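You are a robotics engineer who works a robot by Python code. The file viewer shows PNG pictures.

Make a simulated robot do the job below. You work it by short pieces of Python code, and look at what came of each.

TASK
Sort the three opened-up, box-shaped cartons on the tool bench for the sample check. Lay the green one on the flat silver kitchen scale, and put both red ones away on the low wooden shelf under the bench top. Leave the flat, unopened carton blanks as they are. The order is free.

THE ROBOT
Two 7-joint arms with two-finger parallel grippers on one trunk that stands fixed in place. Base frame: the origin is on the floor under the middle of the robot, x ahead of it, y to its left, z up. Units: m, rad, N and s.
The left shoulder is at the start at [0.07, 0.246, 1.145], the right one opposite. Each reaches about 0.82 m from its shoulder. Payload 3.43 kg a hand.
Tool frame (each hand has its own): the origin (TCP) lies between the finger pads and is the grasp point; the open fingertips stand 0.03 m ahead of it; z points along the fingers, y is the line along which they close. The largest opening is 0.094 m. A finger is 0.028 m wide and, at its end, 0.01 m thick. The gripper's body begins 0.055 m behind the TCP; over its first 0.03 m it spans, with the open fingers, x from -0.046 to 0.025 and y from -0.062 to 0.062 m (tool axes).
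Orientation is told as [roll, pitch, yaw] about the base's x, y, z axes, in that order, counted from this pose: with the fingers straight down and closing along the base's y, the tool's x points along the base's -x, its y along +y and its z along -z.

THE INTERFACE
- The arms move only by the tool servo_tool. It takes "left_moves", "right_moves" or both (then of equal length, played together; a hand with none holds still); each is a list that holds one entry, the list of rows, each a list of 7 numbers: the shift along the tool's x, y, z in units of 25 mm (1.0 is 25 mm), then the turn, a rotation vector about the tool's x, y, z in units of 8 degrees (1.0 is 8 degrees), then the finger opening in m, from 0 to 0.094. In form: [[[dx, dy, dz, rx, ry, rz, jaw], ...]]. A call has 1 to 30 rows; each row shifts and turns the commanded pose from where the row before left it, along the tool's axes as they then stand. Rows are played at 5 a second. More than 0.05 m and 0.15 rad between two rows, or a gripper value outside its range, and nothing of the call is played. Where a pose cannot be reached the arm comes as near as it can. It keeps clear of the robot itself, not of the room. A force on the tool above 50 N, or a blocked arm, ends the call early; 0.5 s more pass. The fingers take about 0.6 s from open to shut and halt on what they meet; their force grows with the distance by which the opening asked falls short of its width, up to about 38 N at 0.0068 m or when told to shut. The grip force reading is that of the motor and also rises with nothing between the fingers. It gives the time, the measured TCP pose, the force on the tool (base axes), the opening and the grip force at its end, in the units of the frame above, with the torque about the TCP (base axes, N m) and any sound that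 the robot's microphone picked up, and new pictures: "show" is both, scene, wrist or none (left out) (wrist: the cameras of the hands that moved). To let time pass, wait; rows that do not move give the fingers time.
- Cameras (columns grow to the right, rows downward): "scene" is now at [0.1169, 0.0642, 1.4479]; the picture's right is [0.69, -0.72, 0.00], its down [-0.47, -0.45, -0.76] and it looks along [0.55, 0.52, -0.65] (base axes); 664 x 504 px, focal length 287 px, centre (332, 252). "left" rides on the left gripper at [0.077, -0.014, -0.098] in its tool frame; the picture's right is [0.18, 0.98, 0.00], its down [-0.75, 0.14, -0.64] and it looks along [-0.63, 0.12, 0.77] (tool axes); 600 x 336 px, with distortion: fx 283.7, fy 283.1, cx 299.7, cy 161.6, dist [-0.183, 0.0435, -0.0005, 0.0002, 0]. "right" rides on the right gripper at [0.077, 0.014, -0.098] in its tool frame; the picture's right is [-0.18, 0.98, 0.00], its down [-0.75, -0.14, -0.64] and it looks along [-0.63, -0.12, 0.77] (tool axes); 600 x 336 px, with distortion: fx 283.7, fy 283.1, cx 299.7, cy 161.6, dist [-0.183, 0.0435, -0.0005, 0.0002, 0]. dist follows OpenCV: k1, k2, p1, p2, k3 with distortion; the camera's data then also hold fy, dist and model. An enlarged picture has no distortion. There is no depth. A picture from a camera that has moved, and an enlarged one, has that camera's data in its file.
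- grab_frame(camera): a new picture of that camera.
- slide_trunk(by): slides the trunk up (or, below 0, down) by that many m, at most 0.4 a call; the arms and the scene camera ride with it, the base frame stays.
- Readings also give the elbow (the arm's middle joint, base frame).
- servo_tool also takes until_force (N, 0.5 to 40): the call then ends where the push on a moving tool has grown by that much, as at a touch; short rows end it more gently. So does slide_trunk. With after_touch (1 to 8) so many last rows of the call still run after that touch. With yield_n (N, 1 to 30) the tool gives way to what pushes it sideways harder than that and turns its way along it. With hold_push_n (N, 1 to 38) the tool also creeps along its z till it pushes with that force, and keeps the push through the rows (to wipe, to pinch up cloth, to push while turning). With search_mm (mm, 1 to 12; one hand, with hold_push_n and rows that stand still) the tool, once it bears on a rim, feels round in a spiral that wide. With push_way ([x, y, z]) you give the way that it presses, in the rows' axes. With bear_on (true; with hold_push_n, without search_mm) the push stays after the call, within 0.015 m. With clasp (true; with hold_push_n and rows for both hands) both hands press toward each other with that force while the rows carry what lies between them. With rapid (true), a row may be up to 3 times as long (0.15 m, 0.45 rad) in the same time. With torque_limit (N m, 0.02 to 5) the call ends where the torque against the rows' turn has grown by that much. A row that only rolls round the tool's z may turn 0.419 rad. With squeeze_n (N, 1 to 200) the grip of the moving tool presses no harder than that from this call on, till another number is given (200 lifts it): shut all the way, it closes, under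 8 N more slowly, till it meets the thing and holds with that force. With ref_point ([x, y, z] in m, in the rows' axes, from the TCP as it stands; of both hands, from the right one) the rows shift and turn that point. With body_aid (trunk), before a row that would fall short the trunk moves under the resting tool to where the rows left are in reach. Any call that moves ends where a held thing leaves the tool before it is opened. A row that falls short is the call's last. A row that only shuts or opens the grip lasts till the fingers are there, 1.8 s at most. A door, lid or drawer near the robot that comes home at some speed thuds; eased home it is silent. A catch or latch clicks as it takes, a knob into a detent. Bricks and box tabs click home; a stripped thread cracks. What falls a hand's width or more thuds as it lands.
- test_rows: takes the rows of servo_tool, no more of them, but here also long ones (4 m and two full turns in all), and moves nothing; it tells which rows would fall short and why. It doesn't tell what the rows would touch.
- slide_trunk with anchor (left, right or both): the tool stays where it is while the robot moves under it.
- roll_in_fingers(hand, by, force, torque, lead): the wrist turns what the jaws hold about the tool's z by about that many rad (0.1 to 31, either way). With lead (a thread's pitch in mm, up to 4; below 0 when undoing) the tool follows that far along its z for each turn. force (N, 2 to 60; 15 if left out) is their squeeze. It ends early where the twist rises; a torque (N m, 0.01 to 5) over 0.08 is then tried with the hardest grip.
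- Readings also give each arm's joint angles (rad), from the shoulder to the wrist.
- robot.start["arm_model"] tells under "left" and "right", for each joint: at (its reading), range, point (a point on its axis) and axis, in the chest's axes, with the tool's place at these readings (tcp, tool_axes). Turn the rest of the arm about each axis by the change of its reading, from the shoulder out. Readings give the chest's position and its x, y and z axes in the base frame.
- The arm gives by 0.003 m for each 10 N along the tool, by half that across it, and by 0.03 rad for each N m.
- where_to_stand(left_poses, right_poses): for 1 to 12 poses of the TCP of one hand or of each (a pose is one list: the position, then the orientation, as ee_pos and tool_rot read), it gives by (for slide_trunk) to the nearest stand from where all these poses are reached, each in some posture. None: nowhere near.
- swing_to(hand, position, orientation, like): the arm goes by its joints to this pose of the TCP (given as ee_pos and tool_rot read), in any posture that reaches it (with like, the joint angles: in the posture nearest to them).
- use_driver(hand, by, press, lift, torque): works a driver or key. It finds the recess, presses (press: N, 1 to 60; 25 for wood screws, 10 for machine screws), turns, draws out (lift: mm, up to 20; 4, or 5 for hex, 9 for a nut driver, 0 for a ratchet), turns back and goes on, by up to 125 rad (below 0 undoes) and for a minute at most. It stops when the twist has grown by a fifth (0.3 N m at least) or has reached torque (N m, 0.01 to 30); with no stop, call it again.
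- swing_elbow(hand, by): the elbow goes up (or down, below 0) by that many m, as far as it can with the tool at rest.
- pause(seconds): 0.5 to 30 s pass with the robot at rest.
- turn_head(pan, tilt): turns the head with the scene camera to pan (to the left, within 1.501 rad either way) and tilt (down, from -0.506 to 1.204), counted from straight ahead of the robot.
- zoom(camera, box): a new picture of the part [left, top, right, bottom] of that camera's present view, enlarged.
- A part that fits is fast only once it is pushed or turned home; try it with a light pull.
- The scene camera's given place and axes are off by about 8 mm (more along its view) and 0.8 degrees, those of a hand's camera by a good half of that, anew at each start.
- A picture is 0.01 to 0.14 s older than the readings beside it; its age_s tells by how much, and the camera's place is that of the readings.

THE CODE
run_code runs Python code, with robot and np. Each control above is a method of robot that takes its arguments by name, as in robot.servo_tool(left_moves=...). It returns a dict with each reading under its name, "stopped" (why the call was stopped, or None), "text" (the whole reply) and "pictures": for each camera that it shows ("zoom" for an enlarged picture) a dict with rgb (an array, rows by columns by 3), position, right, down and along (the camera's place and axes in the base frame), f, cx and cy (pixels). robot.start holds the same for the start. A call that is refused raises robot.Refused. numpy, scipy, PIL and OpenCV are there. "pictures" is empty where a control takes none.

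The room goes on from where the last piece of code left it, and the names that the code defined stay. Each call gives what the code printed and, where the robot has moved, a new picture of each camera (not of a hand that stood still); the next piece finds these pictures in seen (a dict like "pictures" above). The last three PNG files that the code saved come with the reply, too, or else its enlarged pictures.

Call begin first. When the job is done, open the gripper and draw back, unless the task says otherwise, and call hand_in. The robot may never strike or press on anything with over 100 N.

Request:
begin()

```text
The code runs in /workdir/runs/start0.
time: 0.0
left_ee_pos: [0.324, 0.4895, 1.1511]
left_tool_rot: [0.002, -0.001, -0.002]
left_wrist_force: [-0.3, -0.2, -0.1]
left_moment: [-0.02, -0.01, 0.0]
left_opening: 0.0939
left_finger_force: 0.2
left_joint angles: [2.96, -0.168, -0.918, 1.944, 0.681, -1.454, -0.578]
left_elbow: [0.1428, 0.2179, 1.4265]
right_ee_pos: [0.4175, 0.0745, 1.2373]
right_tool_rot: [-0.001, -0.001, 0.0]
right_wrist_force: [0.0, 0.2, -0.5]
right_moment: [0.0, 0.0, 0.03]
right_opening: 0.0941
right_finger_force: 0.1
right_joint angles: [2.129, 0.009, 1.74, 1.192, 1.1, 2.461, -2.78]
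right_elbow: [0.3152, -0.2196, 1.3043]
trunk travel left (down, up): [-0.725, 0.115]
chest position: [0.0013, 0.0009, 1.1447]
chest axes: [[1.0, -0.0002, -0.0001], [0.0002, 1.0, -0.0002], [0.0001, 0.0002, 1.0]]
head pan, tilt: [0.764, 0.712]
at 0 s; pictures: scene, right, left
```

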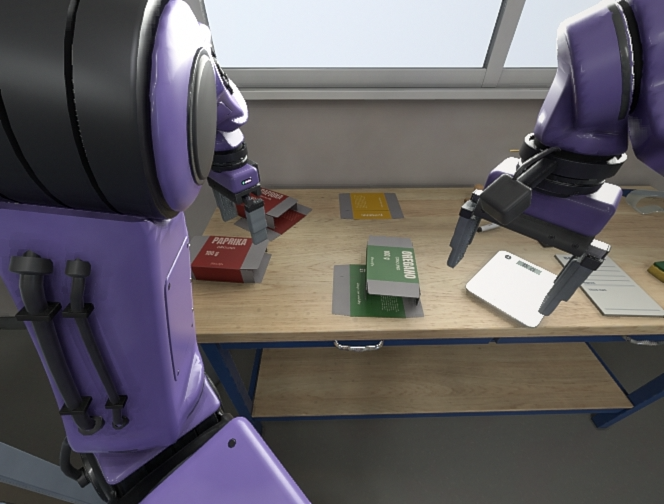

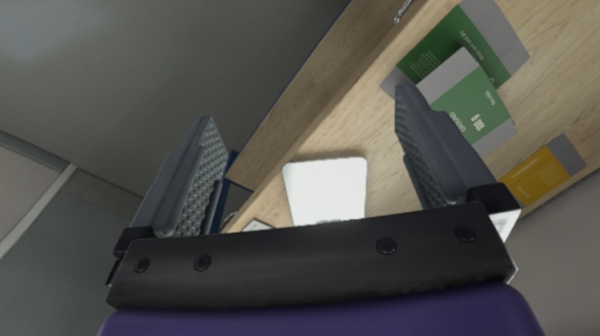

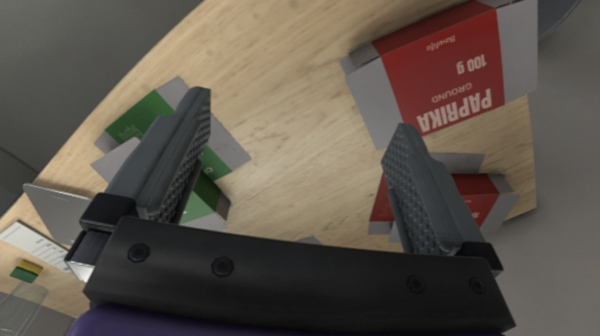

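```python
print(robot.start.keys())
print(robot.start['arm_model'])
for k,v in robot.start['pictures'].items():
    print(k, {a:b for a,b in v.items() if a!='rgb'})
z=robot.zoom(camera='scene', box=[170,160,340,300])
z=robot.zoom(camera='scene', box=[310,180,460,330])
z=robot.zoom(camera='scene', box=[180,300,664,460])
```

```text
dict_keys(['stopped', 'text', 'time', 'left_ee_pos', 'left_tool_rot', 'left_wrist_force', 'left_moment', 'left_opening', 'left_finger_force', 'left_joint angles', 'left_elbow', 'right_ee_pos', 'right_tool_rot', 'right_wrist_force', 'right_moment', 'right_opening', 'right_finger_force', 'right_joint angles', 'right_elbow', 'trunk travel left (down, up)', 'chest position', 'chest axes', 'head pan, tilt', 'pictures', 'arm_model'])
{'left': {'at': [2.96008, -0.16703, -0.91874, 1.94499, 0.67998, -1.45456, -0.57823], 'range': [[-1.15192, 2.96706], [-0.40143, 2.56563], [-2.56563, 2.56563], [0.03491, 2.51327], [-2.86234, 2.86234], [-2.86234, 2.86234], [-3.00197, 3.00197]], 'point': [[0.0699, 0.1769, 0.0001], [0.0699, 0.2461, 0.0001], [0.0853, 0.2317, 0.0844], [0.1398, 0.2212, 0.2815], [0.2063, 0.3097, 0.2727], [0.3229, 0.4895, 0.1964], [0.323, 0.4895, 0.1414]], 'axis': [[0.0, -1.0, -0.0002], [-0.9836, 0.0, 0.1804], [-0.1779, 0.1663, -0.9699], [-0.7636, 0.5983, 0.2427], [-0.5127, -0.7904, 0.3353], [0.4714, -0.7265, 0.5], [-0.0015, -0.0012, 1.0]], 'slides': [False, False, False, False, False, False, False], 'tcp': [0.3232, 0.4897, 0.0064], 'tool_axes': [[-1.0, 0.0015, -0.0015], [0.0014, 1.0, 0.0012], [0.0015, 0.0012, -1.0]]}, 'right': {'at': [2.1286, 0.00925, 1.73957, 1.19241, 1.09921, 2.46022, -2.77979], 'range': [[-1.15192, 2.96706], [-0.40143, 2.56563], [-2.56563, 2.56563], [0.03491, 2.51327], [-2.86234, 2.86234], [-2.86234, 2.86234], [-3.00197, 3.00197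]], 'point': [[0.0699, -0.1772, 0.0], [0.0699, -0.2465, 0.0], [0.1436, -0.2473, 0.046], [0.3131, -0.2199, 0.1577], [0.3628, -0.1333, 0.2062], [0.4169, 0.0743, 0.2819], [0.4169, 0.0743, 0.2269]], 'axis': [[0.0, -1.0, -0.0002], [0.5294, 0.0001, -0.8484], [0.8484, -0.0093, 0.5293], [-0.5231, -0.1681, 0.8355], [0.2379, 0.9126, 0.3326], [-0.3065, 0.8102, -0.4997], [-0.0003, 0.0005, -1.0]], 'slides': [False, False, False, False, False, False, False], 'tcp': [0.4169, 0.0743, 0.0919], 'tool_axes': [[-1.0, 0.0002, 0.0003], [0.0002, 1.0, 0.0004], [-0.0003, 0.0005, -1.0]]}}
scene {'position': array([0.1169, 0.0642, 1.4479]), 'right': array([ 0.6921, -0.7218,  0.    ]), 'down': array([-0.4715, -0.4521, -0.7572]), 'along': array([ 0.5466,  0.524 , -0.6532]), 'f': 287.3, 'cx': 332.0, 'cy': 252.0, 'age_s': 0.041}
right {'position': array([0.3407, 0.0884, 1.3351]), 'right': array([ 1.850e-01,  9.827e-01, -4.000e-04]), 'down': array([ 0.7539, -0.1417,  0.6416]), 'along': array([ 0.6305, -0.1189, -0.767 ]), 'f': 283.7, 'cx': 299.7, 'cy': 161.6, 'fy': 283.1, 'dist': array([-0.183 ,  0.0435, -0.0005,  0.0002,  0.    ]), 'model': 'radial', 'age_s': 0.026}
left {'position': array([0.2472, 0.4764, 1.2475]), 'right': array([-1.826e-01,  9.832e-01,  9.000e-04]), 'down': array([0.7527, 0.1391, 0.6435]), 'along': array([ 0.6325,  0.1182, -0.7655]), 'f': 283.7, 'cx': 299.7, 'cy': 161.6, 'fy': 283.1, 'dist': array([-0.183 ,  0.0435, -0.0005,  0.0002,  0.    ]), 'model': 'radial', 'age_s': 0.023}
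at 0 s; pictures: 002_zoom.png, 003_zoom.png, 004_zoom.png
```

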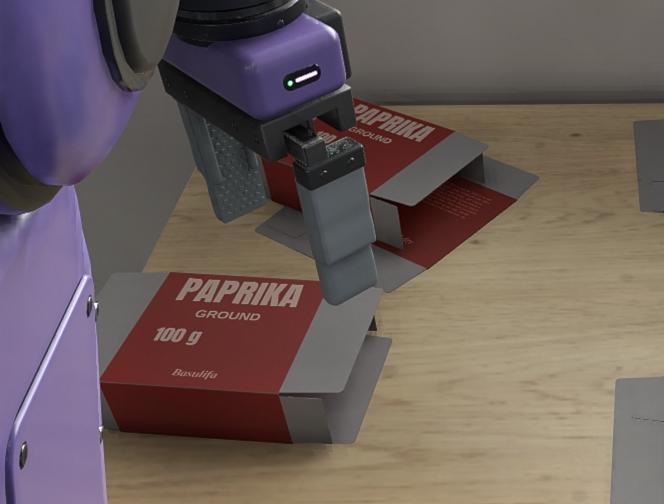

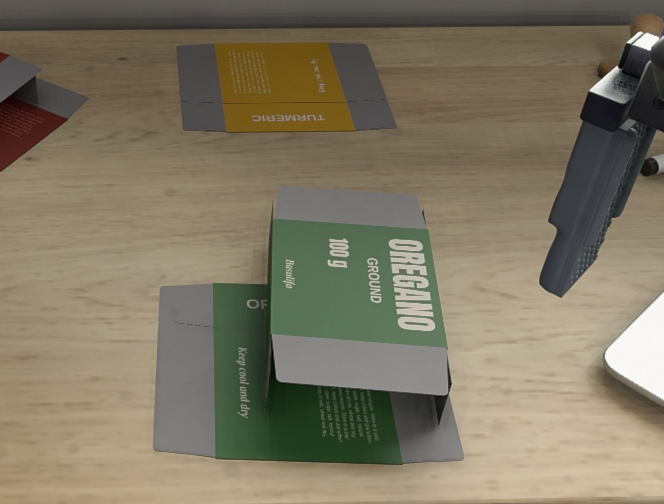

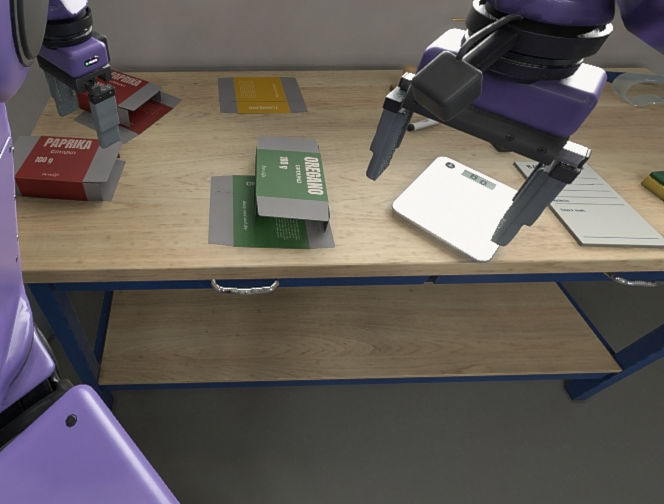

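```python
import cv2, numpy as np
from PIL import Image, ImageDraw
from scipy.spatial.transform import Rotation as Rot
def ray(p,u,v):
    if 'dist' in p and p.get('dist') is not None:
        K=np.array([[p['f'],0,p['cx']],[0,p.get('fy',p['f']),p['cy']],[0,0,1.]])
        xy=cv2.undistortPointsIter(np.array([[[u,v]]],float),K,np.array(p['dist'],float),None,None,(cv2.TERM_CRITERIA_COUNT|cv2.TERM_CRITERIA_EPS,100,1e-9))[0,0]
    else:
        xy=np.array([(u-p['cx'])/p['f'],(v-p['cy'])/p.get('fy',p['f'])])
    d=xy[0]*np.array(p['right'])+xy[1]*np.array(p['down'])+np.array(p['along'])
    return np.array(p['position'],float), d/np.linalg.norm(d)
def onz(p,u,v,z):
    o,d=ray(p,u,v); return o+d*(z-o[2])/d[2]
def tri(*obs):
    A=np.zeros((3,3));b=np.zeros(3);R=[]
    for p,u,v in obs:
        o,d=ray(p,u,v);M=np.eye(3)-np.outer(d,d);A+=M;b+=M@o;R.append((o,d,M))
    x=np.linalg.solve(A,b)
    return x,[float(np.linalg.norm(M@(x-o))) for o,d,M in R]
def proj(p,X):
    X=np.atleast_2d(X)-np.array(p['position'])
    c=np.stack([X@np.array(p['right']),X@np.array(p['down']),X@np.array(p['along'])],1)
    x=c[:,0]/c[:,2];y=c[:,1]/c[:,2]
    if 'dist' in p and p.get('dist') is not None:
        k1,k2,p1,p2,k3=p['dist'];r2=x*x+y*y;f=1+k1*r2+k2*r2*r2+k3*r2**3
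        x,y=x*f+2*p1*x*y+p2*(r2+2*x*x), y*f+p1*(r2+2*y*y)+2*p2*x*y
    return np.stack([x*p['f']+p['cx'],y*p.get('fy',p['f'])+p['cy']],1)
np.set_printoptions(precision=4,suppress=True)
S0=robot.start['pictures']
zs=robot.zoom(camera='scene', box=[320,200,580,340])['pictures']['zoom']
zr=robot.zoom(camera='right', box=[260,0,600,230])['pictures']['zoom']
zl=robot.zoom(camera='left', box=[300,0,600,250])['pictures']['zoom']
for z in (zs,zr,zl): print({a:b for a,b in z.items() if a!='rgb'}, z['rgb'].shape)
```

```text
{'position': array([0.1169, 0.0642, 1.4479]), 'right': array([ 0.6921, -0.7218,  0.    ]), 'down': array([-0.4715, -0.4521, -0.7572]), 'along': array([ 0.5466,  0.524 , -0.6532]), 'f': 733.8, 'cx': 30.6, 'cy': 206.0, 'age_s': 0.041} (504, 664, 3)
{'position': array([0.3407, 0.0884, 1.3351]), 'right': array([ 0.185 ,  0.9827, -0.0004]), 'down': array([ 0.7539, -0.1417,  0.6416]), 'along': array([ 0.6305, -0.1189, -0.767 ]), 'f': 331.0, 'cx': 141.3, 'cy': 233.0, 'age_s': 0.026} (332, 600, 3)
{'position': array([0.2472, 0.4764, 1.2475]), 'right': array([-0.1826,  0.9832,  0.0009]), 'down': array([0.7527, 0.1391, 0.6435]), 'along': array([ 0.6325,  0.1182, -0.7655]), 'f': 304.3, 'cx': 178.3, 'cy': 214.2, 'age_s': 0.023} (332, 600, 3)
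at 0 s; pictures: 005_zoom.png, 006_zoom.png, 007_zoom.png
```

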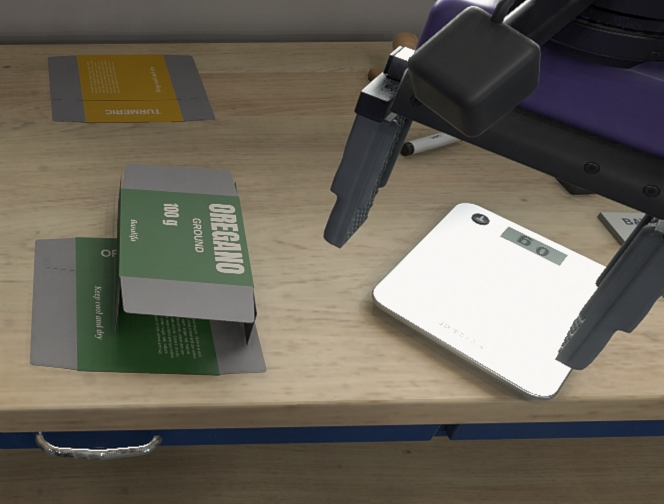

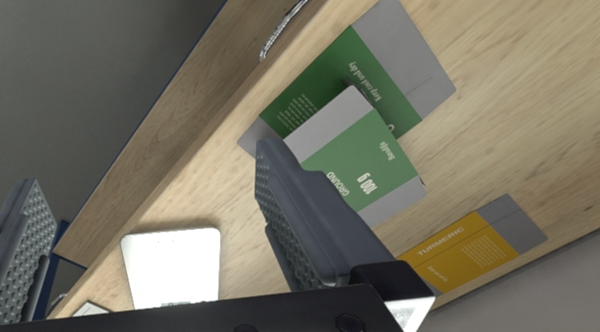

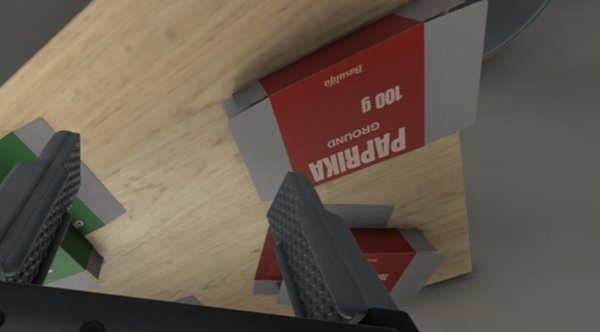

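```python
print('blank far-left',tri((zs,35,239),(zr,456,90)))
print('blank far-left L',tri((zs,35,239),(zl,125,211)))
print('blank near-left',tri((zs,30,364),(zl,41,118)))
print('blank green near-left',tri((zs,76,372),(zr,352,27)))
print('blank near right',tri((zs,267,371),(zr,238,143)))
print('yellow near-left',tri((zs,51,122),(zr,507,193)))
print('yellow far-left',tri((zs,48,57),(zr,548,237)))
print('green top near-left',tri((zs,119,277),(zr,374,109)))
print('green top far-left',tri((zs,121,189),(zr,418,174)))
print('scale',tri((zs,372,295),(zr,219,229)))
print('scale',tri((zs,548,399),(zr,121,237)))
```

```text
blank far-left (array([0.5507, 0.472 , 0.8821]), [0.0027562234553297495, 0.0027562234553298584])
blank far-left L (array([0.5293, 0.4524, 0.9143]), [0.0009251743229197313, 0.0009251743229198176])
blank near-left (array([0.4128, 0.3472, 0.9077]), [0.0014680159086911213, 0.0014680159086911258])
blank green near-left (array([0.4507, 0.3238, 0.8767]), [0.0014961067245747293, 0.0014961067245746495])
blank near right (array([0.5703, 0.1906, 0.8848]), [0.0032872950129286755, 0.003287295012928634])
yellow near-left (array([0.7546, 0.6359, 0.865 ]), [5.3533701842571186e-05, 5.3533701842709015e-05])
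yellow far-left (array([0.8617, 0.7412, 0.8809]), [0.0019754757968619904, 0.0019754757968618647])
green top near-left (array([0.5363, 0.3451, 0.9249]), [0.0019939086211494075, 0.0019939086211493624])
green top far-left (array([0.646 , 0.4303, 0.9232]), [0.0015047160570914376, 0.0015047160570914795])
scale (array([0.7106, 0.1567, 0.9033]), [0.005044203529153752, 0.005044203529153658])
scale (array([ 0.6646, -0.0017,  0.9392]), [0.0046797764786983415, 0.004679776478698321])
at 0 s; pictures: none, as the robot has not moved
```

```python
R0=np.diag([-1.,1.,-1.])
def rpy2R(r): return Rot.from_euler('xyz',r).as_matrix()@R0
def R2rpy(R): return Rot.from_matrix(R@R0.T).as_euler('xyz')
ST={'last':robot.start}
def upd(r):
    if 'left_ee_pos' in r: ST['last']=r
    return r
def pose(h):
    r=ST['last']; return np.array(r[h+'_ee_pos'],float), rpy2R(r[h+'_tool_rot'])
def save(img,name,scale=1):
    im=Image.fromarray(img)
    if scale!=1: im=im.resize((int(im.width*scale),int(im.height*scale)),Image.LANCZOS)
    im.save(name)
p=S0['scene']
for uv in [(200,335),(400,332),(660,325),(215,188),(450,187),(660,186)]:
    print(uv,onz(p,*uv,0.895))
H={}
for nm,(pan,tilt) in {'a':(0.0,0.8),'b':(1.4,0.8),'c':(0.764,1.15)}.items():
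    r=upd(robot.turn_head(pan=pan,tilt=tilt)); H[nm]=r['pictures']['scene']; save(H[nm]['rgb'],f'h_{nm}.png')
r=upd(robot.turn_head(pan=0.764,tilt=0.712))
print(r['text'])
```

```text
(200, 335) [0.1755 0.5239 0.895 ]
(400, 332) [0.4875 0.2096 0.895 ]
(660, 325) [ 0.9126 -0.2071  0.895 ]
(215, 188) [0.5389 1.1125 0.895 ]
(450, 187) [1.1926 0.4426 0.895 ]
(660, 186) [ 1.784  -0.1621  0.895 ]
time: 6.2
left_ee_pos: [0.3239, 0.4895, 1.1511]
left_tool_rot: [0.002, -0.001, -0.002]
left_wrist_force: [0.1, -0.8, 0.0]
left_moment: [-0.02, 0.01, 0.0]
left_opening: 0.0939
left_finger_force: 0.0
left_joint angles: [2.96, -0.168, -0.918, 1.944, 0.681, -1.454, -0.578]
left_elbow: [0.1428, 0.2179, 1.4265]
right_ee_pos: [0.4175, 0.0746, 1.2373]
right_tool_rot: [-0.001, -0.001, 0.0]
right_wrist_force: [-0.2, -0.2, -0.2]
right_moment: [0.0, -0.02, 0.02]
right_opening: 0.0941
right_finger_force: 0.1
right_joint angles: [2.129, 0.009, 1.74, 1.192, 1.1, 2.461, -2.78]
right_elbow: [0.3152, -0.2196, 1.3043]
trunk travel left (down, up): [-0.725, 0.115]
chest position: [0.0013, 0.0009, 1.1447]
chest axes: [[1.0, 0.0, -0.0001], [0.0, 1.0, -0.0001], [0.0001, 0.0001, 1.0]]
head pan, tilt: [0.764, 0.712]
at 6 s; pictures: scene, h_a.png, h_b.png, h_c.png
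```

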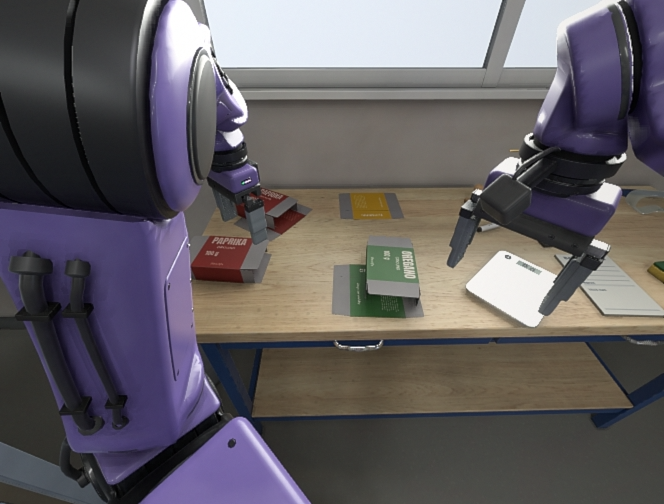

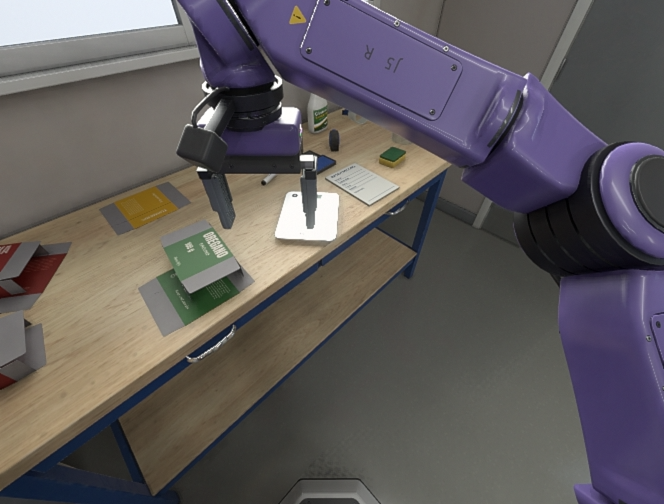

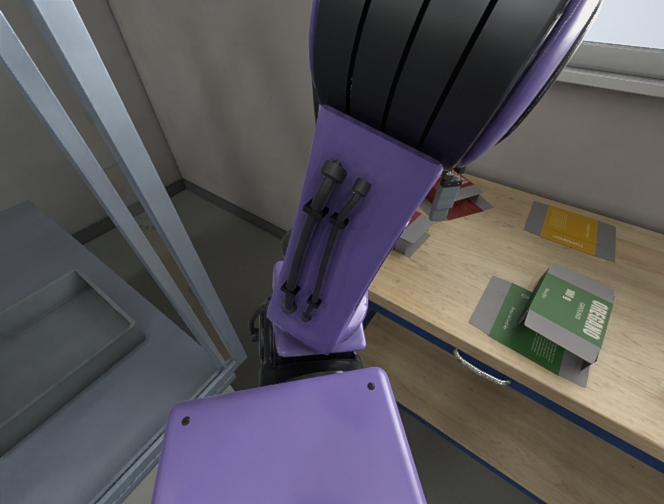

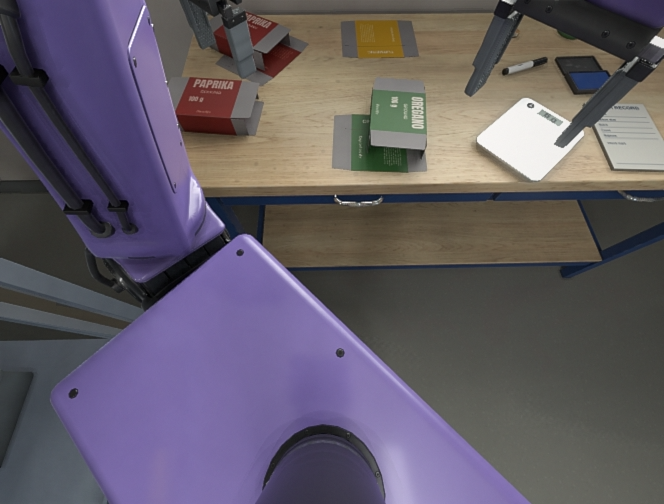

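```python
U=np.array([0.710,-0.704,0]);U/=np.linalg.norm(U);N=np.array([-U[1],U[0],0]);Z=np.array([0,0,1.])
def B(u,n,z): return U*u+N*n+Z*z
def toB(p): return np.array([p@U,p@N,p[2]])
def plan(p0,Ra,way,jaw,step=0.02,ang=0.10):
    rows=[];p=p0.copy();R=Ra.copy()
    for w in way:
        p1,R1=w[0],w[1]; j=w[2] if len(w)>2 else jaw
        rv=Rot.from_matrix(R.T@R1).as_rotvec()
        n=max(1,int(np.ceil(max(np.linalg.norm(p1-p)/step,np.linalg.norm(rv)/ang)-1e-6)))
        dp=(p1-p)/n;dR=Rot.from_rotvec(rv/n).as_matrix()
        for i in range(n):
            rows.append(list(map(float,np.r_[R.T@dp/0.025,rv/n/np.radians(8),j])))
            p=p+dp;R=R@dR
    return rows
JAW={'left':0.094,'right':0.094}
def brief(r,h):
    p=np.array(r[h+'_ee_pos'])
    print(h,'t',r['time'],'pos',p,'B',toB(p),'rpy',r[h+'_tool_rot'],'F',r[h+'_wrist_force'],'M',r[h+'_moment'],'open',r[h+'_opening'],'grip',r[h+'_finger_force'],'elbow',r[h+'_elbow'],'stopped',r['stopped'])
    extra=[l for l in r['text'].split('\n') if not l.startswith(('left_','right_','time','trunk travel','chest','head pan'))]
    if extra: print('   ',extra)
def test(h,way,step=0.04,ang=0.14):
    p,R=pose(h);rows=plan(p,R,way,JAW[h],step,ang)
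    k=1
    while len(rows)>30:
        k+=0.5;rows=plan(p,R,way,JAW[h],step*k,ang*k)
    r=robot.test_rows(**{h+'_moves':[rows]});print(len(rows),r['text']);return r
def go(h,way,jaw=None,step=0.02,ang=0.10,quiet=False,**kw):
    if jaw is not None: JAW[h]=jaw
    p,R=pose(h);rows=plan(p,R,way,JAW[h],step,ang)
    JAW[h]=rows[-1][6]
    for i in range(0,len(rows),30):
        r=upd(robot.servo_tool(**{h+'_moves':[rows[i:i+30]]},**kw))
        if r['stopped']: break
    if not quiet: brief(r,h)
    e=np.array(r[h+'_ee_pos'])-way[-1][0]
    if np.linalg.norm(e)>0.003: print('   pos err',e)
    return r
def RT(yaw,tilt=0,roll=0):
    # yaw deg: heading of camera view; tilt deg: fingers lean forward from straight down
    return Rot.from_euler('z',yaw,degrees=True).as_matrix()@Rot.from_euler('y',-tilt,degrees=True).as_matrix()@R0@Rot.from_euler('z',roll,degrees=True).as_matrix()
zs0=None
p=H['b']
print('rack foot',onz(p,243,360,0),onz(p,185,182,0))
p=H['c']
for nm,uv in {'redA TL':(189,78),'redA TR':(243,81),'redA near R':(232,118),'redA near L':(176,114),'green':(398,112),'scale':(530,138)}.items():
    x=onz(p,*uv,0.935);print(nm,x,toB(x))
for uv in [(257,267),(600,262),(265,205),(577,201)]:
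    print([toB(onz(p,*uv,z)) for z in (0.2,0.25,0.3)])
```

```text
rack foot [-0.2749  0.7845 -0.    ] [-0.8645  2.5778  0.    ]
redA TL [0.3461 0.7777 0.935 ] [-0.3018  0.7959  0.935 ]
redA TR [0.4322 0.6717 0.935 ] [-0.1661  0.7813  0.935 ]
redA near R [0.3343 0.5908 0.935 ] [-0.1786  0.6549  0.935 ]
redA near L [0.2525 0.6946 0.935 ] [-0.3098  0.671   0.935 ]
green [0.6135 0.3274 0.935 ] [0.2051 0.6644 0.935 ]
scale [0.7523 0.0664 0.935 ] [0.4874 0.5768 0.935 ]
[array([-0.2896,  0.5737,  0.2   ]), array([-0.2761,  0.5542,  0.25  ]), array([-0.2626,  0.5346,  0.3   ])]
[array([1.2689, 0.5585, 0.2   ]), array([1.2182, 0.5396, 0.25  ]), array([1.1674, 0.5206, 0.3   ])]
[array([-0.2764,  0.9041,  0.2   ]), array([-0.2635,  0.871 ,  0.25  ]), array([-0.2505,  0.8378,  0.3   ])]
[array([1.2872, 0.8881, 0.2   ]), array([1.2356, 0.8556, 0.25  ]), array([1.1841, 0.8231, 0.3   ])]
at 6 s; pictures: none, as the robot has not moved
```

```python
V={}
def snap(h,name,box=None):
    p=robot.grab_frame(camera=h)['pictures'][h]
    d={'raw':p,'pose':pose(h) if h!='scene' else None,'hand':h}
    if box is not None:
        d['zoom']=robot.zoom(camera=h,box=box)['pictures']['zoom']
    V[name]=d;return d
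w=[(B(-0.23,0.54,1.12),RT(55,0))]
test('left',w)
w2=[(B(0.19,0.48,1.12),RT(45,0))]
test('right',w2)
```

```text
7 every row is in reach
6 right hand would fall short: row 3, 4, 5, 6 (row 3: joint 7 at its end (1 is at the shoulder); short by 0.018 m and 0.07 rad; no clear posture reaches the last pose from here; it does with the tool turned by [0.192, -0.192, 0.0] rad about the base axes; with body_aid the robot looks for a place from which the rows are in reach)
at 6 s; pictures: scene
```

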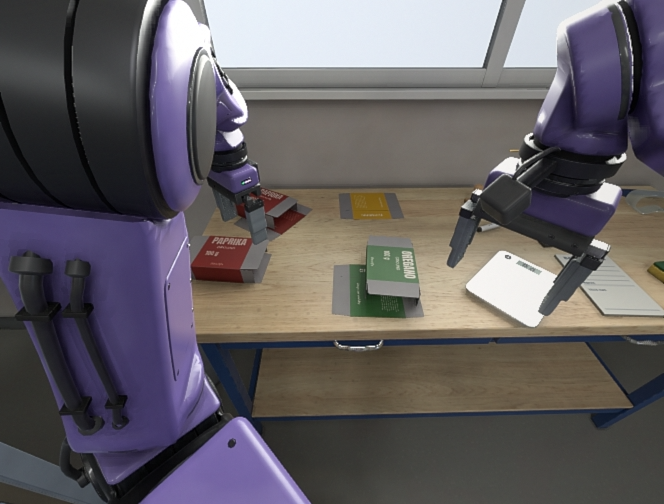

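```python
go('left',[(B(-0.23,0.56,1.10),RT(55,0))],step=0.03)
d=snap('left','L1',[170,20,430,220]);save(d['zoom']['rgb'],'L1z.png')
test('left',[(B(-0.20,0.78,1.10),RT(55,0))])
```

```text
left t 8.8 pos [0.2301 0.5594 1.1001] B [-0.2305  0.5592  1.1001] rpy [0.001, 0.0, 0.962] F [-1.0, -0.2, -0.2] M [0.02, -0.01, -0.04] open 0.0939 grip 0.1 elbow [0.1933, 0.2469, 1.4052] stopped None
    ["left joints allow a turn about the tool's z of: [2.967, -3.316]"]
6 every row is in reach
at 9 s; pictures: scene, left, L1z.png
```

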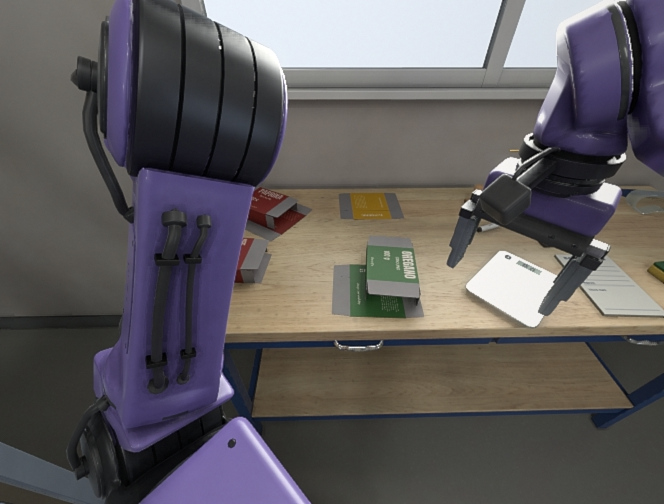

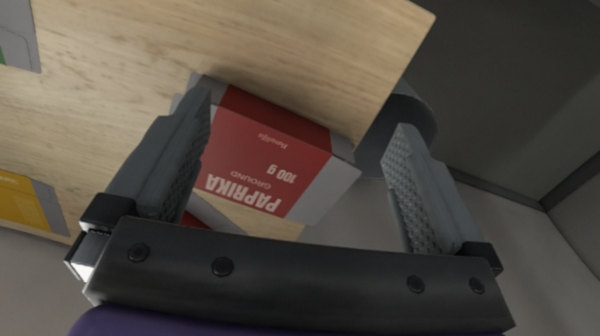

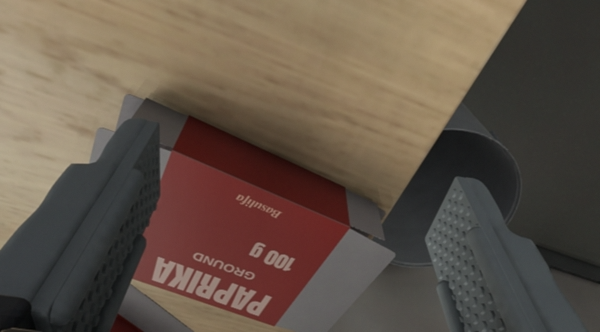

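```python
def show(name,box=None,h='left'):
    d=snap(h,name,box);save(d['raw']['rgb'],name+'.png',2);return d
go('left',[(B(-0.23,0.70,1.12),RT(55,-10))],step=0.03)
show('L2')
go('left',[(B(-0.17,0.83,1.10),RT(55,0))],step=0.03)
show('L3')
test('left',[(B(-0.17,0.92,1.08),RT(55,0))])
```

```text
left t 10.4 pos [0.3308 0.6594 1.1204] B [-0.2294  0.7012  1.1204] rpy [-0.002, 0.178, 0.96] F [0.2, 0.6, -0.1] M [0.01, -0.02, 0.01] open 0.0939 grip 0.0 elbow [0.2282, 0.377, 1.3528] stopped None
    ["left joints allow a turn about the tool's z of: [3.665, -2.793]"]
left t 11.9 pos [0.4646 0.7083 1.1006] B [-0.1688  0.8301  1.1006] rpy [0.002, -0.001, 0.959] F [0.6, 0.4, 0.7] M [0.0, 0.02, 0.03] open 0.0939 grip 0.0 elbow [0.2588, 0.446, 1.2398] stopped None
    ["left joints allow a turn about the tool's z of: [3.665, -2.269]"]
3 left hand would fall short: row 1, 2, 3 (row 1: the arm is stretched; short by 0.027 m and 0.0 rad; no clear posture reaches the last pose from here; with body_aid the robot looks for a place from which the rows are in reach)
at 12 s; pictures: scene, left, L2.png, L3.png
```

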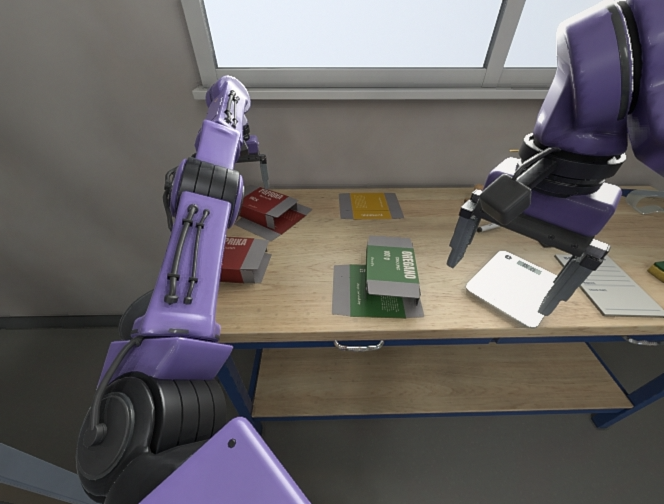

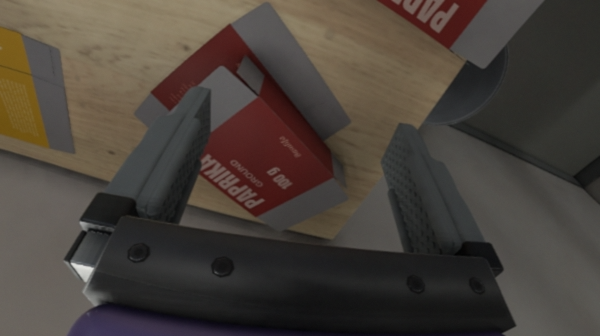

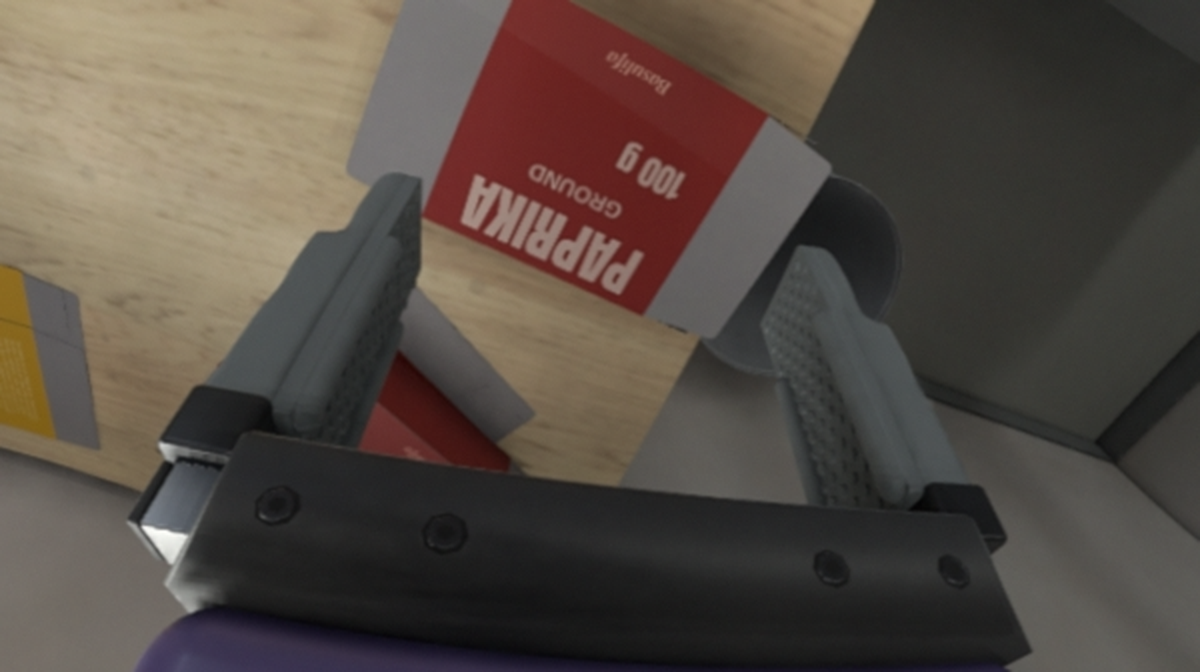

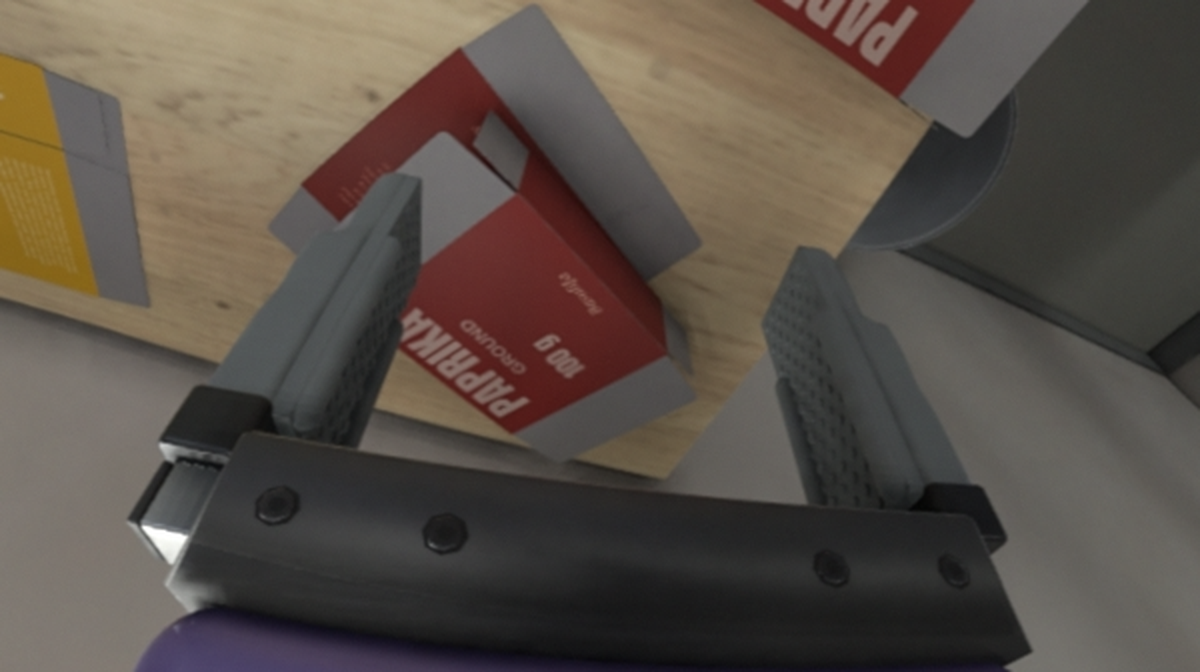

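```python
L1,L2,L3=V['L1']['raw'],V['L2']['raw'],V['L3']['raw'];L0=S0['left'];L1z=V['L1']['zoom']
def T(nm,*o):
    x,e=tri(*o);print(nm,toB(x),np.round(e,4));return x
a=T('A far-left',(L1z,275,325),(L2,643/2,314/2),(L3,897/2,98/2),(zl,424,146))
b=T('A near-left',(L1z,350,227),(L2,767/2,115/2),(zl,424,22))
c=T('A near-right',(L1z,172,150),(zl,270,95))
d=T('A far-right',(L2,423/2,217/2),(zl,315,186))
e=T('A bot near-right',(L1z,189,115),(zl,259,78))
f=T('A bot near-left',(L1z,345,187),(zl,391,13))
print(np.linalg.norm(a-b),np.linalg.norm(c-d),np.linalg.norm(b-c),np.linalg.norm(a-d),np.linalg.norm(c-e))
T('bench far-left',(L3,667/2,478/2),(zl,471,272))
T('redblank corner',(L3,701/2,243/2),(L2,535/2,414/2),(zl,392,206))
T('yellow',(L3,149/2,306/2),(L2,100/2,448/2))
T('yellow',(L3,119/2,99/2),(L2,78/2,296/2))
zb=robot.zoom(camera='scene', box=[240,175,320,240])['pictures']['zoom']
zg=robot.zoom(camera='scene', box=[330,230,430,325])['pictures']['zoom']
zb2=robot.zoom(camera='left', box=[200,30,360,240])['pictures']['zoom']
```

```text
A far-left [-0.2879  0.7773  0.9585] [0.0031 0.0017 0.0017 0.0046]
A near-left [-0.3038  0.6565  0.956 ] [0.0021 0.0016 0.0033]
A near-right [-0.1747  0.6486  0.9397] [0.0017 0.0017]
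A far-right [-0.1704  0.7475  0.9838] [0.0041 0.0041]
A bot near-right [-0.1752  0.6482  0.8854] [0.0016 0.0016]
A bot near-left [-0.3172  0.6745  0.8693] [0.0007 0.0007]
0.12192521481762489 0.10844179630734241 0.13041213603413968 0.12382138711769439 0.0542482744273293
bench far-left [-0.3267  1.0967  0.9337] [0.0002 0.0002]
redblank corner [-0.258   0.8984  0.9157] [0.0012 0.0031 0.0036]
yellow [0.101  1.0974 0.8933] [0.0011 0.0011]
yellow [0.0913 0.9251 0.9008] [0.0006 0.0006]
at 12 s; pictures: 027_zoom.png, 028_zoom.png, 029_zoom.png
```

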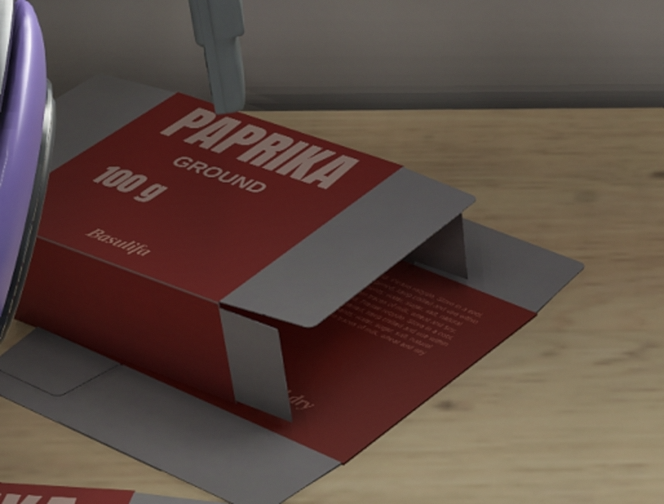

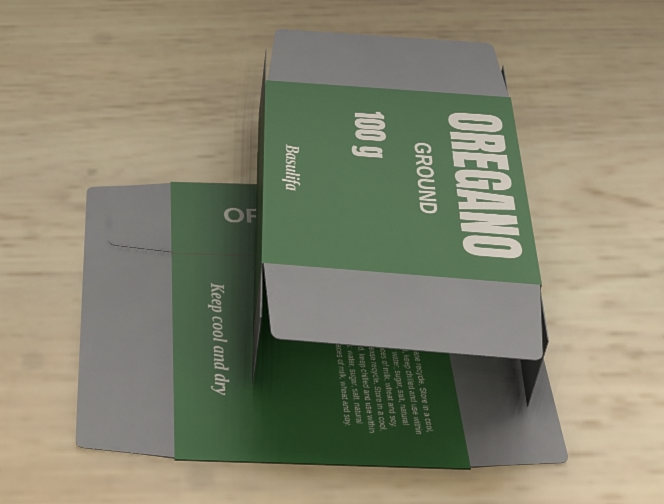

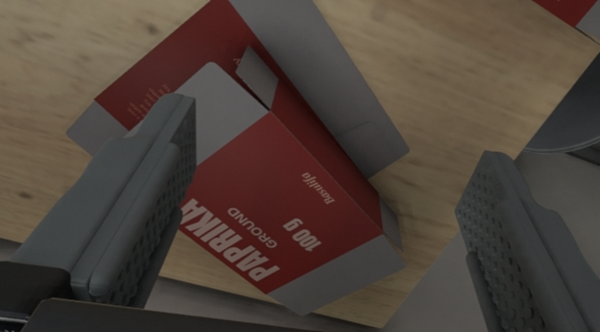

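```python
from scipy.optimize import least_squares
AM=robot.start['arm_model']
def fk(h,q,cz=None):
    m=AM[h];cp=np.array(ST['last']['chest position'],float)
    if cz is not None: cp[2]=cz
    R=np.eye(3);t=np.zeros(3);pts=[]
    for i in range(7):
        a=np.array(m['axis'][i]);a=a/np.linalg.norm(a);p=np.array(m['point'][i])
        pts.append(R@p+t+cp)
        Ri=Rot.from_rotvec(a*(q[i]-m['at'][i])).as_matrix()
        t=R@(p-Ri@p)+t;R=R@Ri
    Ta=np.array(m['tool_axes']).T
    return R@np.array(m['tcp'])+t+cp,R@Ta,np.array(pts)
for h in ('left','right'):
    p,R,pts=fk(h,ST['last'][h+'_joint angles']);pp,RR=pose(h)
    print(p-pp,Rot.from_matrix(R.T@RR).as_rotvec(),pts[3],ST['last'][h+'_elbow'])
def ik(h,p,R,q0=None,cz=None,n=30,seed=0):
    rg=np.array(AM[h]['range']);rs=np.random.RandomState(seed);out=[]
    starts=[np.clip(q0,rg[:,0]+1e-3,rg[:,1]-1e-3)] if q0 is not None else [rs.uniform(rg[:,0],rg[:,1]) for _ in range(n)]
    for s in starts:
        def f(q):
            a,b,_=fk(h,q,cz);return np.r_[(a-p)*5,Rot.from_matrix(b.T@R).as_rotvec(),0.002*(q-s)]
        r=least_squares(f,s,bounds=(rg[:,0],rg[:,1]),max_nfev=60)
        if np.linalg.norm(r.fun[:6])<0.005: out.append(r.x)
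    return out
def RH(head,dip,cam_up=True):
    # fingers point along heading (deg, base frame), dipping by dip deg below level; camera on top
    return RT(head,90-dip,180 if cam_up else 0)
def showik(h,p,R,cz=None,n=24):
    rg=np.array(AM[h]['range'])
    sol=ik(h,p,R,cz=cz,n=n)
    sol.sort(key=lambda q:-np.min(np.minimum(q-rg[:,0],rg[:,1]-q)))
    for q in sol[:8]:
        pts=fk(h,q,cz)[2];print('  ',np.round(q,2),'margin %.2f'%np.min(np.minimum(q-rg[:,0],rg[:,1]-q)),'elbowB',np.round(toB(pts[3]),2))
    if not sol: print('   none')
    return sol
import time;t=time.time()
print(RH(45,25))
print('green L');showik('left',B(0.145,0.60,0.925),RH(42,25))
print('green R');showik('right',B(0.26,0.60,0.925),RH(42,25))
print(time.time()-t)
```

```text
[ 0.0007  0.0001 -0.0002] [ 0.001   0.0011 -0.002 ] [0.2602 0.4468 1.2405] [0.2588, 0.446, 1.2398]
[ 0.0016  0.0001 -0.0011] [ 0.0025 -0.0017  0.001 ] [ 0.3145 -0.2187  1.3024] [0.3152, -0.2196, 1.3043]
[[ 0.2988  0.7071  0.6409]
 [ 0.2988 -0.7071  0.6409]
 [ 0.9063  0.     -0.4226]]
green L
   [ 1.72  0.97  0.96  2.13 -2.11 -2.03 -0.34] margin 0.39 elbowB [-0.15  0.52  1.16]
   [ 2.1   0.69  0.52  2.13 -1.98 -1.82 -0.15] margin 0.39 elbowB [-0.09  0.5   1.24]
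   [ 2.23  0.47  0.35  2.13 -1.93 -1.64 -0.06] margin 0.39 elbowB [-0.05  0.47  1.28]
   [ 1.5   1.03  1.21  2.13 -0.46  2.09  1.3 ] margin 0.39 elbowB [-0.17  0.51  1.12]
   [ 1.93  0.86  0.73  2.13 -0.17  1.95  1.62] margin 0.39 elbowB [-0.13  0.51  1.2 ]
   [ 1.35  1.06  1.37  2.13 -0.53  2.11  1.21] margin 0.39 elbowB [-0.18  0.51  1.1 ]
   [2.24 0.44 0.33 2.13 0.26 1.61 2.13] margin 0.39 elbowB [-0.04  0.47  1.29]
   [ 0.97  1.06  1.78  2.13 -2.35 -2.14 -0.63] margin 0.39 elbowB [-0.19  0.49  1.06]
green R
   [ 1.28 -0.15  1.52  1.05  0.2   0.64  0.94] margin 0.25 elbowB [0.36 0.12 1.06]
   [ 1.28 -0.15  1.51  1.05  0.2   0.64  0.95] margin 0.25 elbowB [0.36 0.12 1.06]
   [ 1.2  -0.15  1.63  1.05  0.16  0.67  0.82] margin 0.25 elbowB [0.36 0.11 1.04]
   [ 1.16 -0.15  1.69  1.05  0.14  0.68  0.75] margin 0.25 elbowB [0.36 0.11 1.03]
   [ 1.33 -0.15  1.45  1.05  0.22  0.62  1.03] margin 0.25 elbowB [0.37 0.12 1.07]
   [ 1.33 -0.15  1.44  1.05 -2.61 -0.62 -1.79] margin 0.25 elbowB [0.37 0.12 1.07]
   [ 1.39 -0.16  1.36  1.05 -2.6  -0.6  -1.7 ] margin 0.24 elbowB [0.37 0.12 1.09]
   [ 1.41 -0.17  1.33  1.05 -2.59 -0.59 -1.68] margin 0.23 elbowB [0.36 0.12 1.09]
5.24946928024292
at 12 s; pictures: none, as the robot has not moved
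```

```python
pt,Rt=B(0.24,0.42,1.12),RH(45,20)
sol=ik('right',pt,Rt,q0=np.array([1.28,-0.15,1.52,1.05,0.2,0.64,0.94]))
print(sol, toB(fk('right',sol[0])[2][3]))
r=upd(robot.swing_to(hand='right',position=list(pt),orientation=list(R2rpy(Rt)),like=list(sol[0])))
brief(r,'right');print(r['right_joint angles'])
show('R1',h='right')
```

```text
[array([1.6165, 0.4032, 1.6535, 2.0837, 0.2515, 1.1449, 0.9203])] [0.4812 0.01   1.16  ]
right t 16.1 pos [0.4672 0.1303 1.1204] B [0.24   0.4215 1.1204] rpy [-0.003, 1.225, -2.357] F [0.0, -0.4, 0.4] M [-0.02, -0.02, 0.01] open 0.0941 grip 0.0 elbow [0.3486, -0.3305, 1.1649] stopped None
[1.632, 0.403, 1.642, 2.079, 0.258, 1.129, 0.937]
at 16 s; pictures: scene, right, R1.png
```

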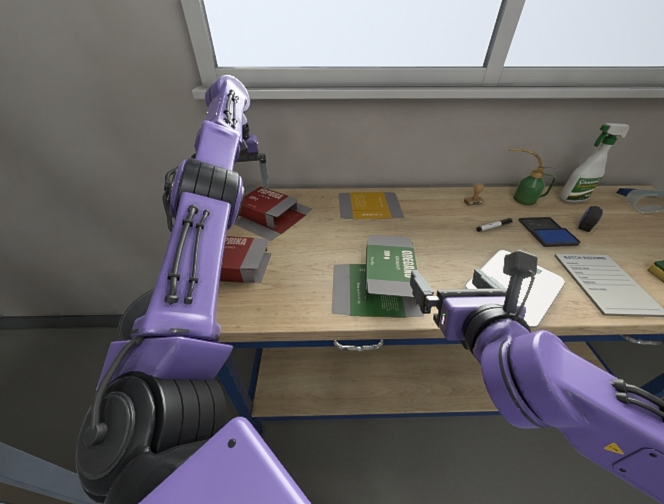

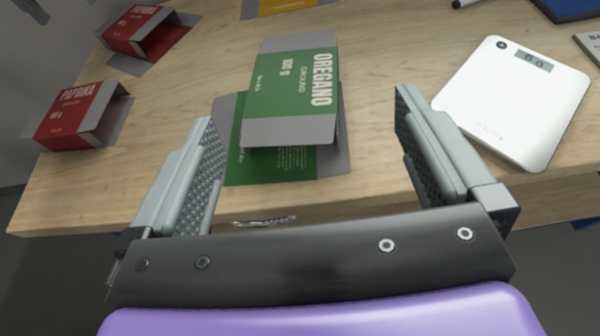

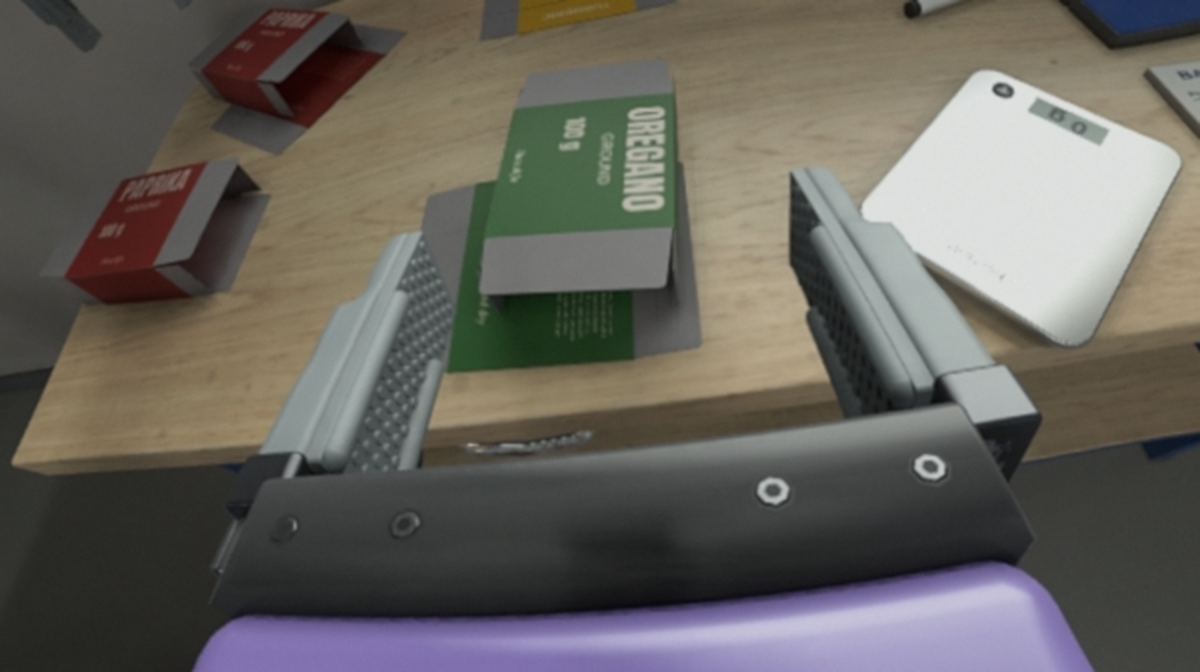

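```python
snap('scene','S1')
for nm,w in {'R2':(B(0.36,0.48,1.10),RH(55,22)),'R3':(B(0.24,0.58,1.08),RH(50,30)),'R4':(B(0.12,0.47,1.06),RH(55,15)),'R5':(B(0.22,0.42,0.95),RH(45,0))}.items():
    rr=test('right',[w])
    if 'every row' in rr['text']:
        go('right',[w],step=0.03);d=snap('right',nm)
z=robot.zoom(camera='right',box=[190,0,390,110])['pictures']['zoom'];V['R5']['zoom']=z
save(np.vstack([np.hstack([V[a]['raw']['rgb'],V[b]['raw']['rgb']]) for a,b in (('R2','R3'),('R4','R5'))]),'m.png')
save(z['rgb'],'z.png',2)
```

```text
4 every row is in reach
right t 17.6 pos [0.5916 0.0852 1.0972] B [0.3601 0.477  1.0972] rpy [-0.007, 1.185, -2.193] F [-0.7, -1.0, -0.5] M [-0.05, 0.0, -0.01] open 0.0941 grip 0.0 elbow [0.3384, -0.3567, 1.1593] stopped None
    ["right joints allow a turn about the tool's z of: [3.491, -6.283]"]
   pos err [-0.002  -0.0022 -0.0028]
4 every row is in reach
right t 19.4 pos [0.5801 0.2442 1.0812] B [0.24   0.5819 1.0812] rpy [0.014, 1.047, -2.254] F [0.0, 0.5, 0.2] M [0.03, 0.0, -0.02] open 0.0941 grip 0.1 elbow [0.3522, -0.1991, 1.175] stopped None
    ["right joints allow a turn about the tool's z of: [3.142, -3.84]"]
5 every row is in reach
right t 21.2 pos [0.4164 0.2477 1.0615] B [0.1213 0.4691 1.0615] rpy [-0.011, 1.304, -2.194] F [-0.6, -0.2, -0.4] M [-0.02, 0.0, 0.01] open 0.0941 grip 0.1 elbow [0.3619, -0.232, 1.126] stopped None
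    ["right joints allow a turn about the tool's z of: [2.269, -2.269]"]
4 every row is in reach
right t 23.0 pos [0.4522 0.145  0.9491] B [0.219  0.4214 0.9491] rpy [2.452, 1.568, 0.099] F [-0.4, 0.4, 0.5] M [-0.01, 0.02, 0.02] open 0.0941 grip 0.2 elbow [0.3178, -0.3202, 1.011] stopped None
    ["right joints allow a turn about the tool's z of: [3.316, -4.189]"]
at 23 s; pictures: scene, right, m.png, z.png
```

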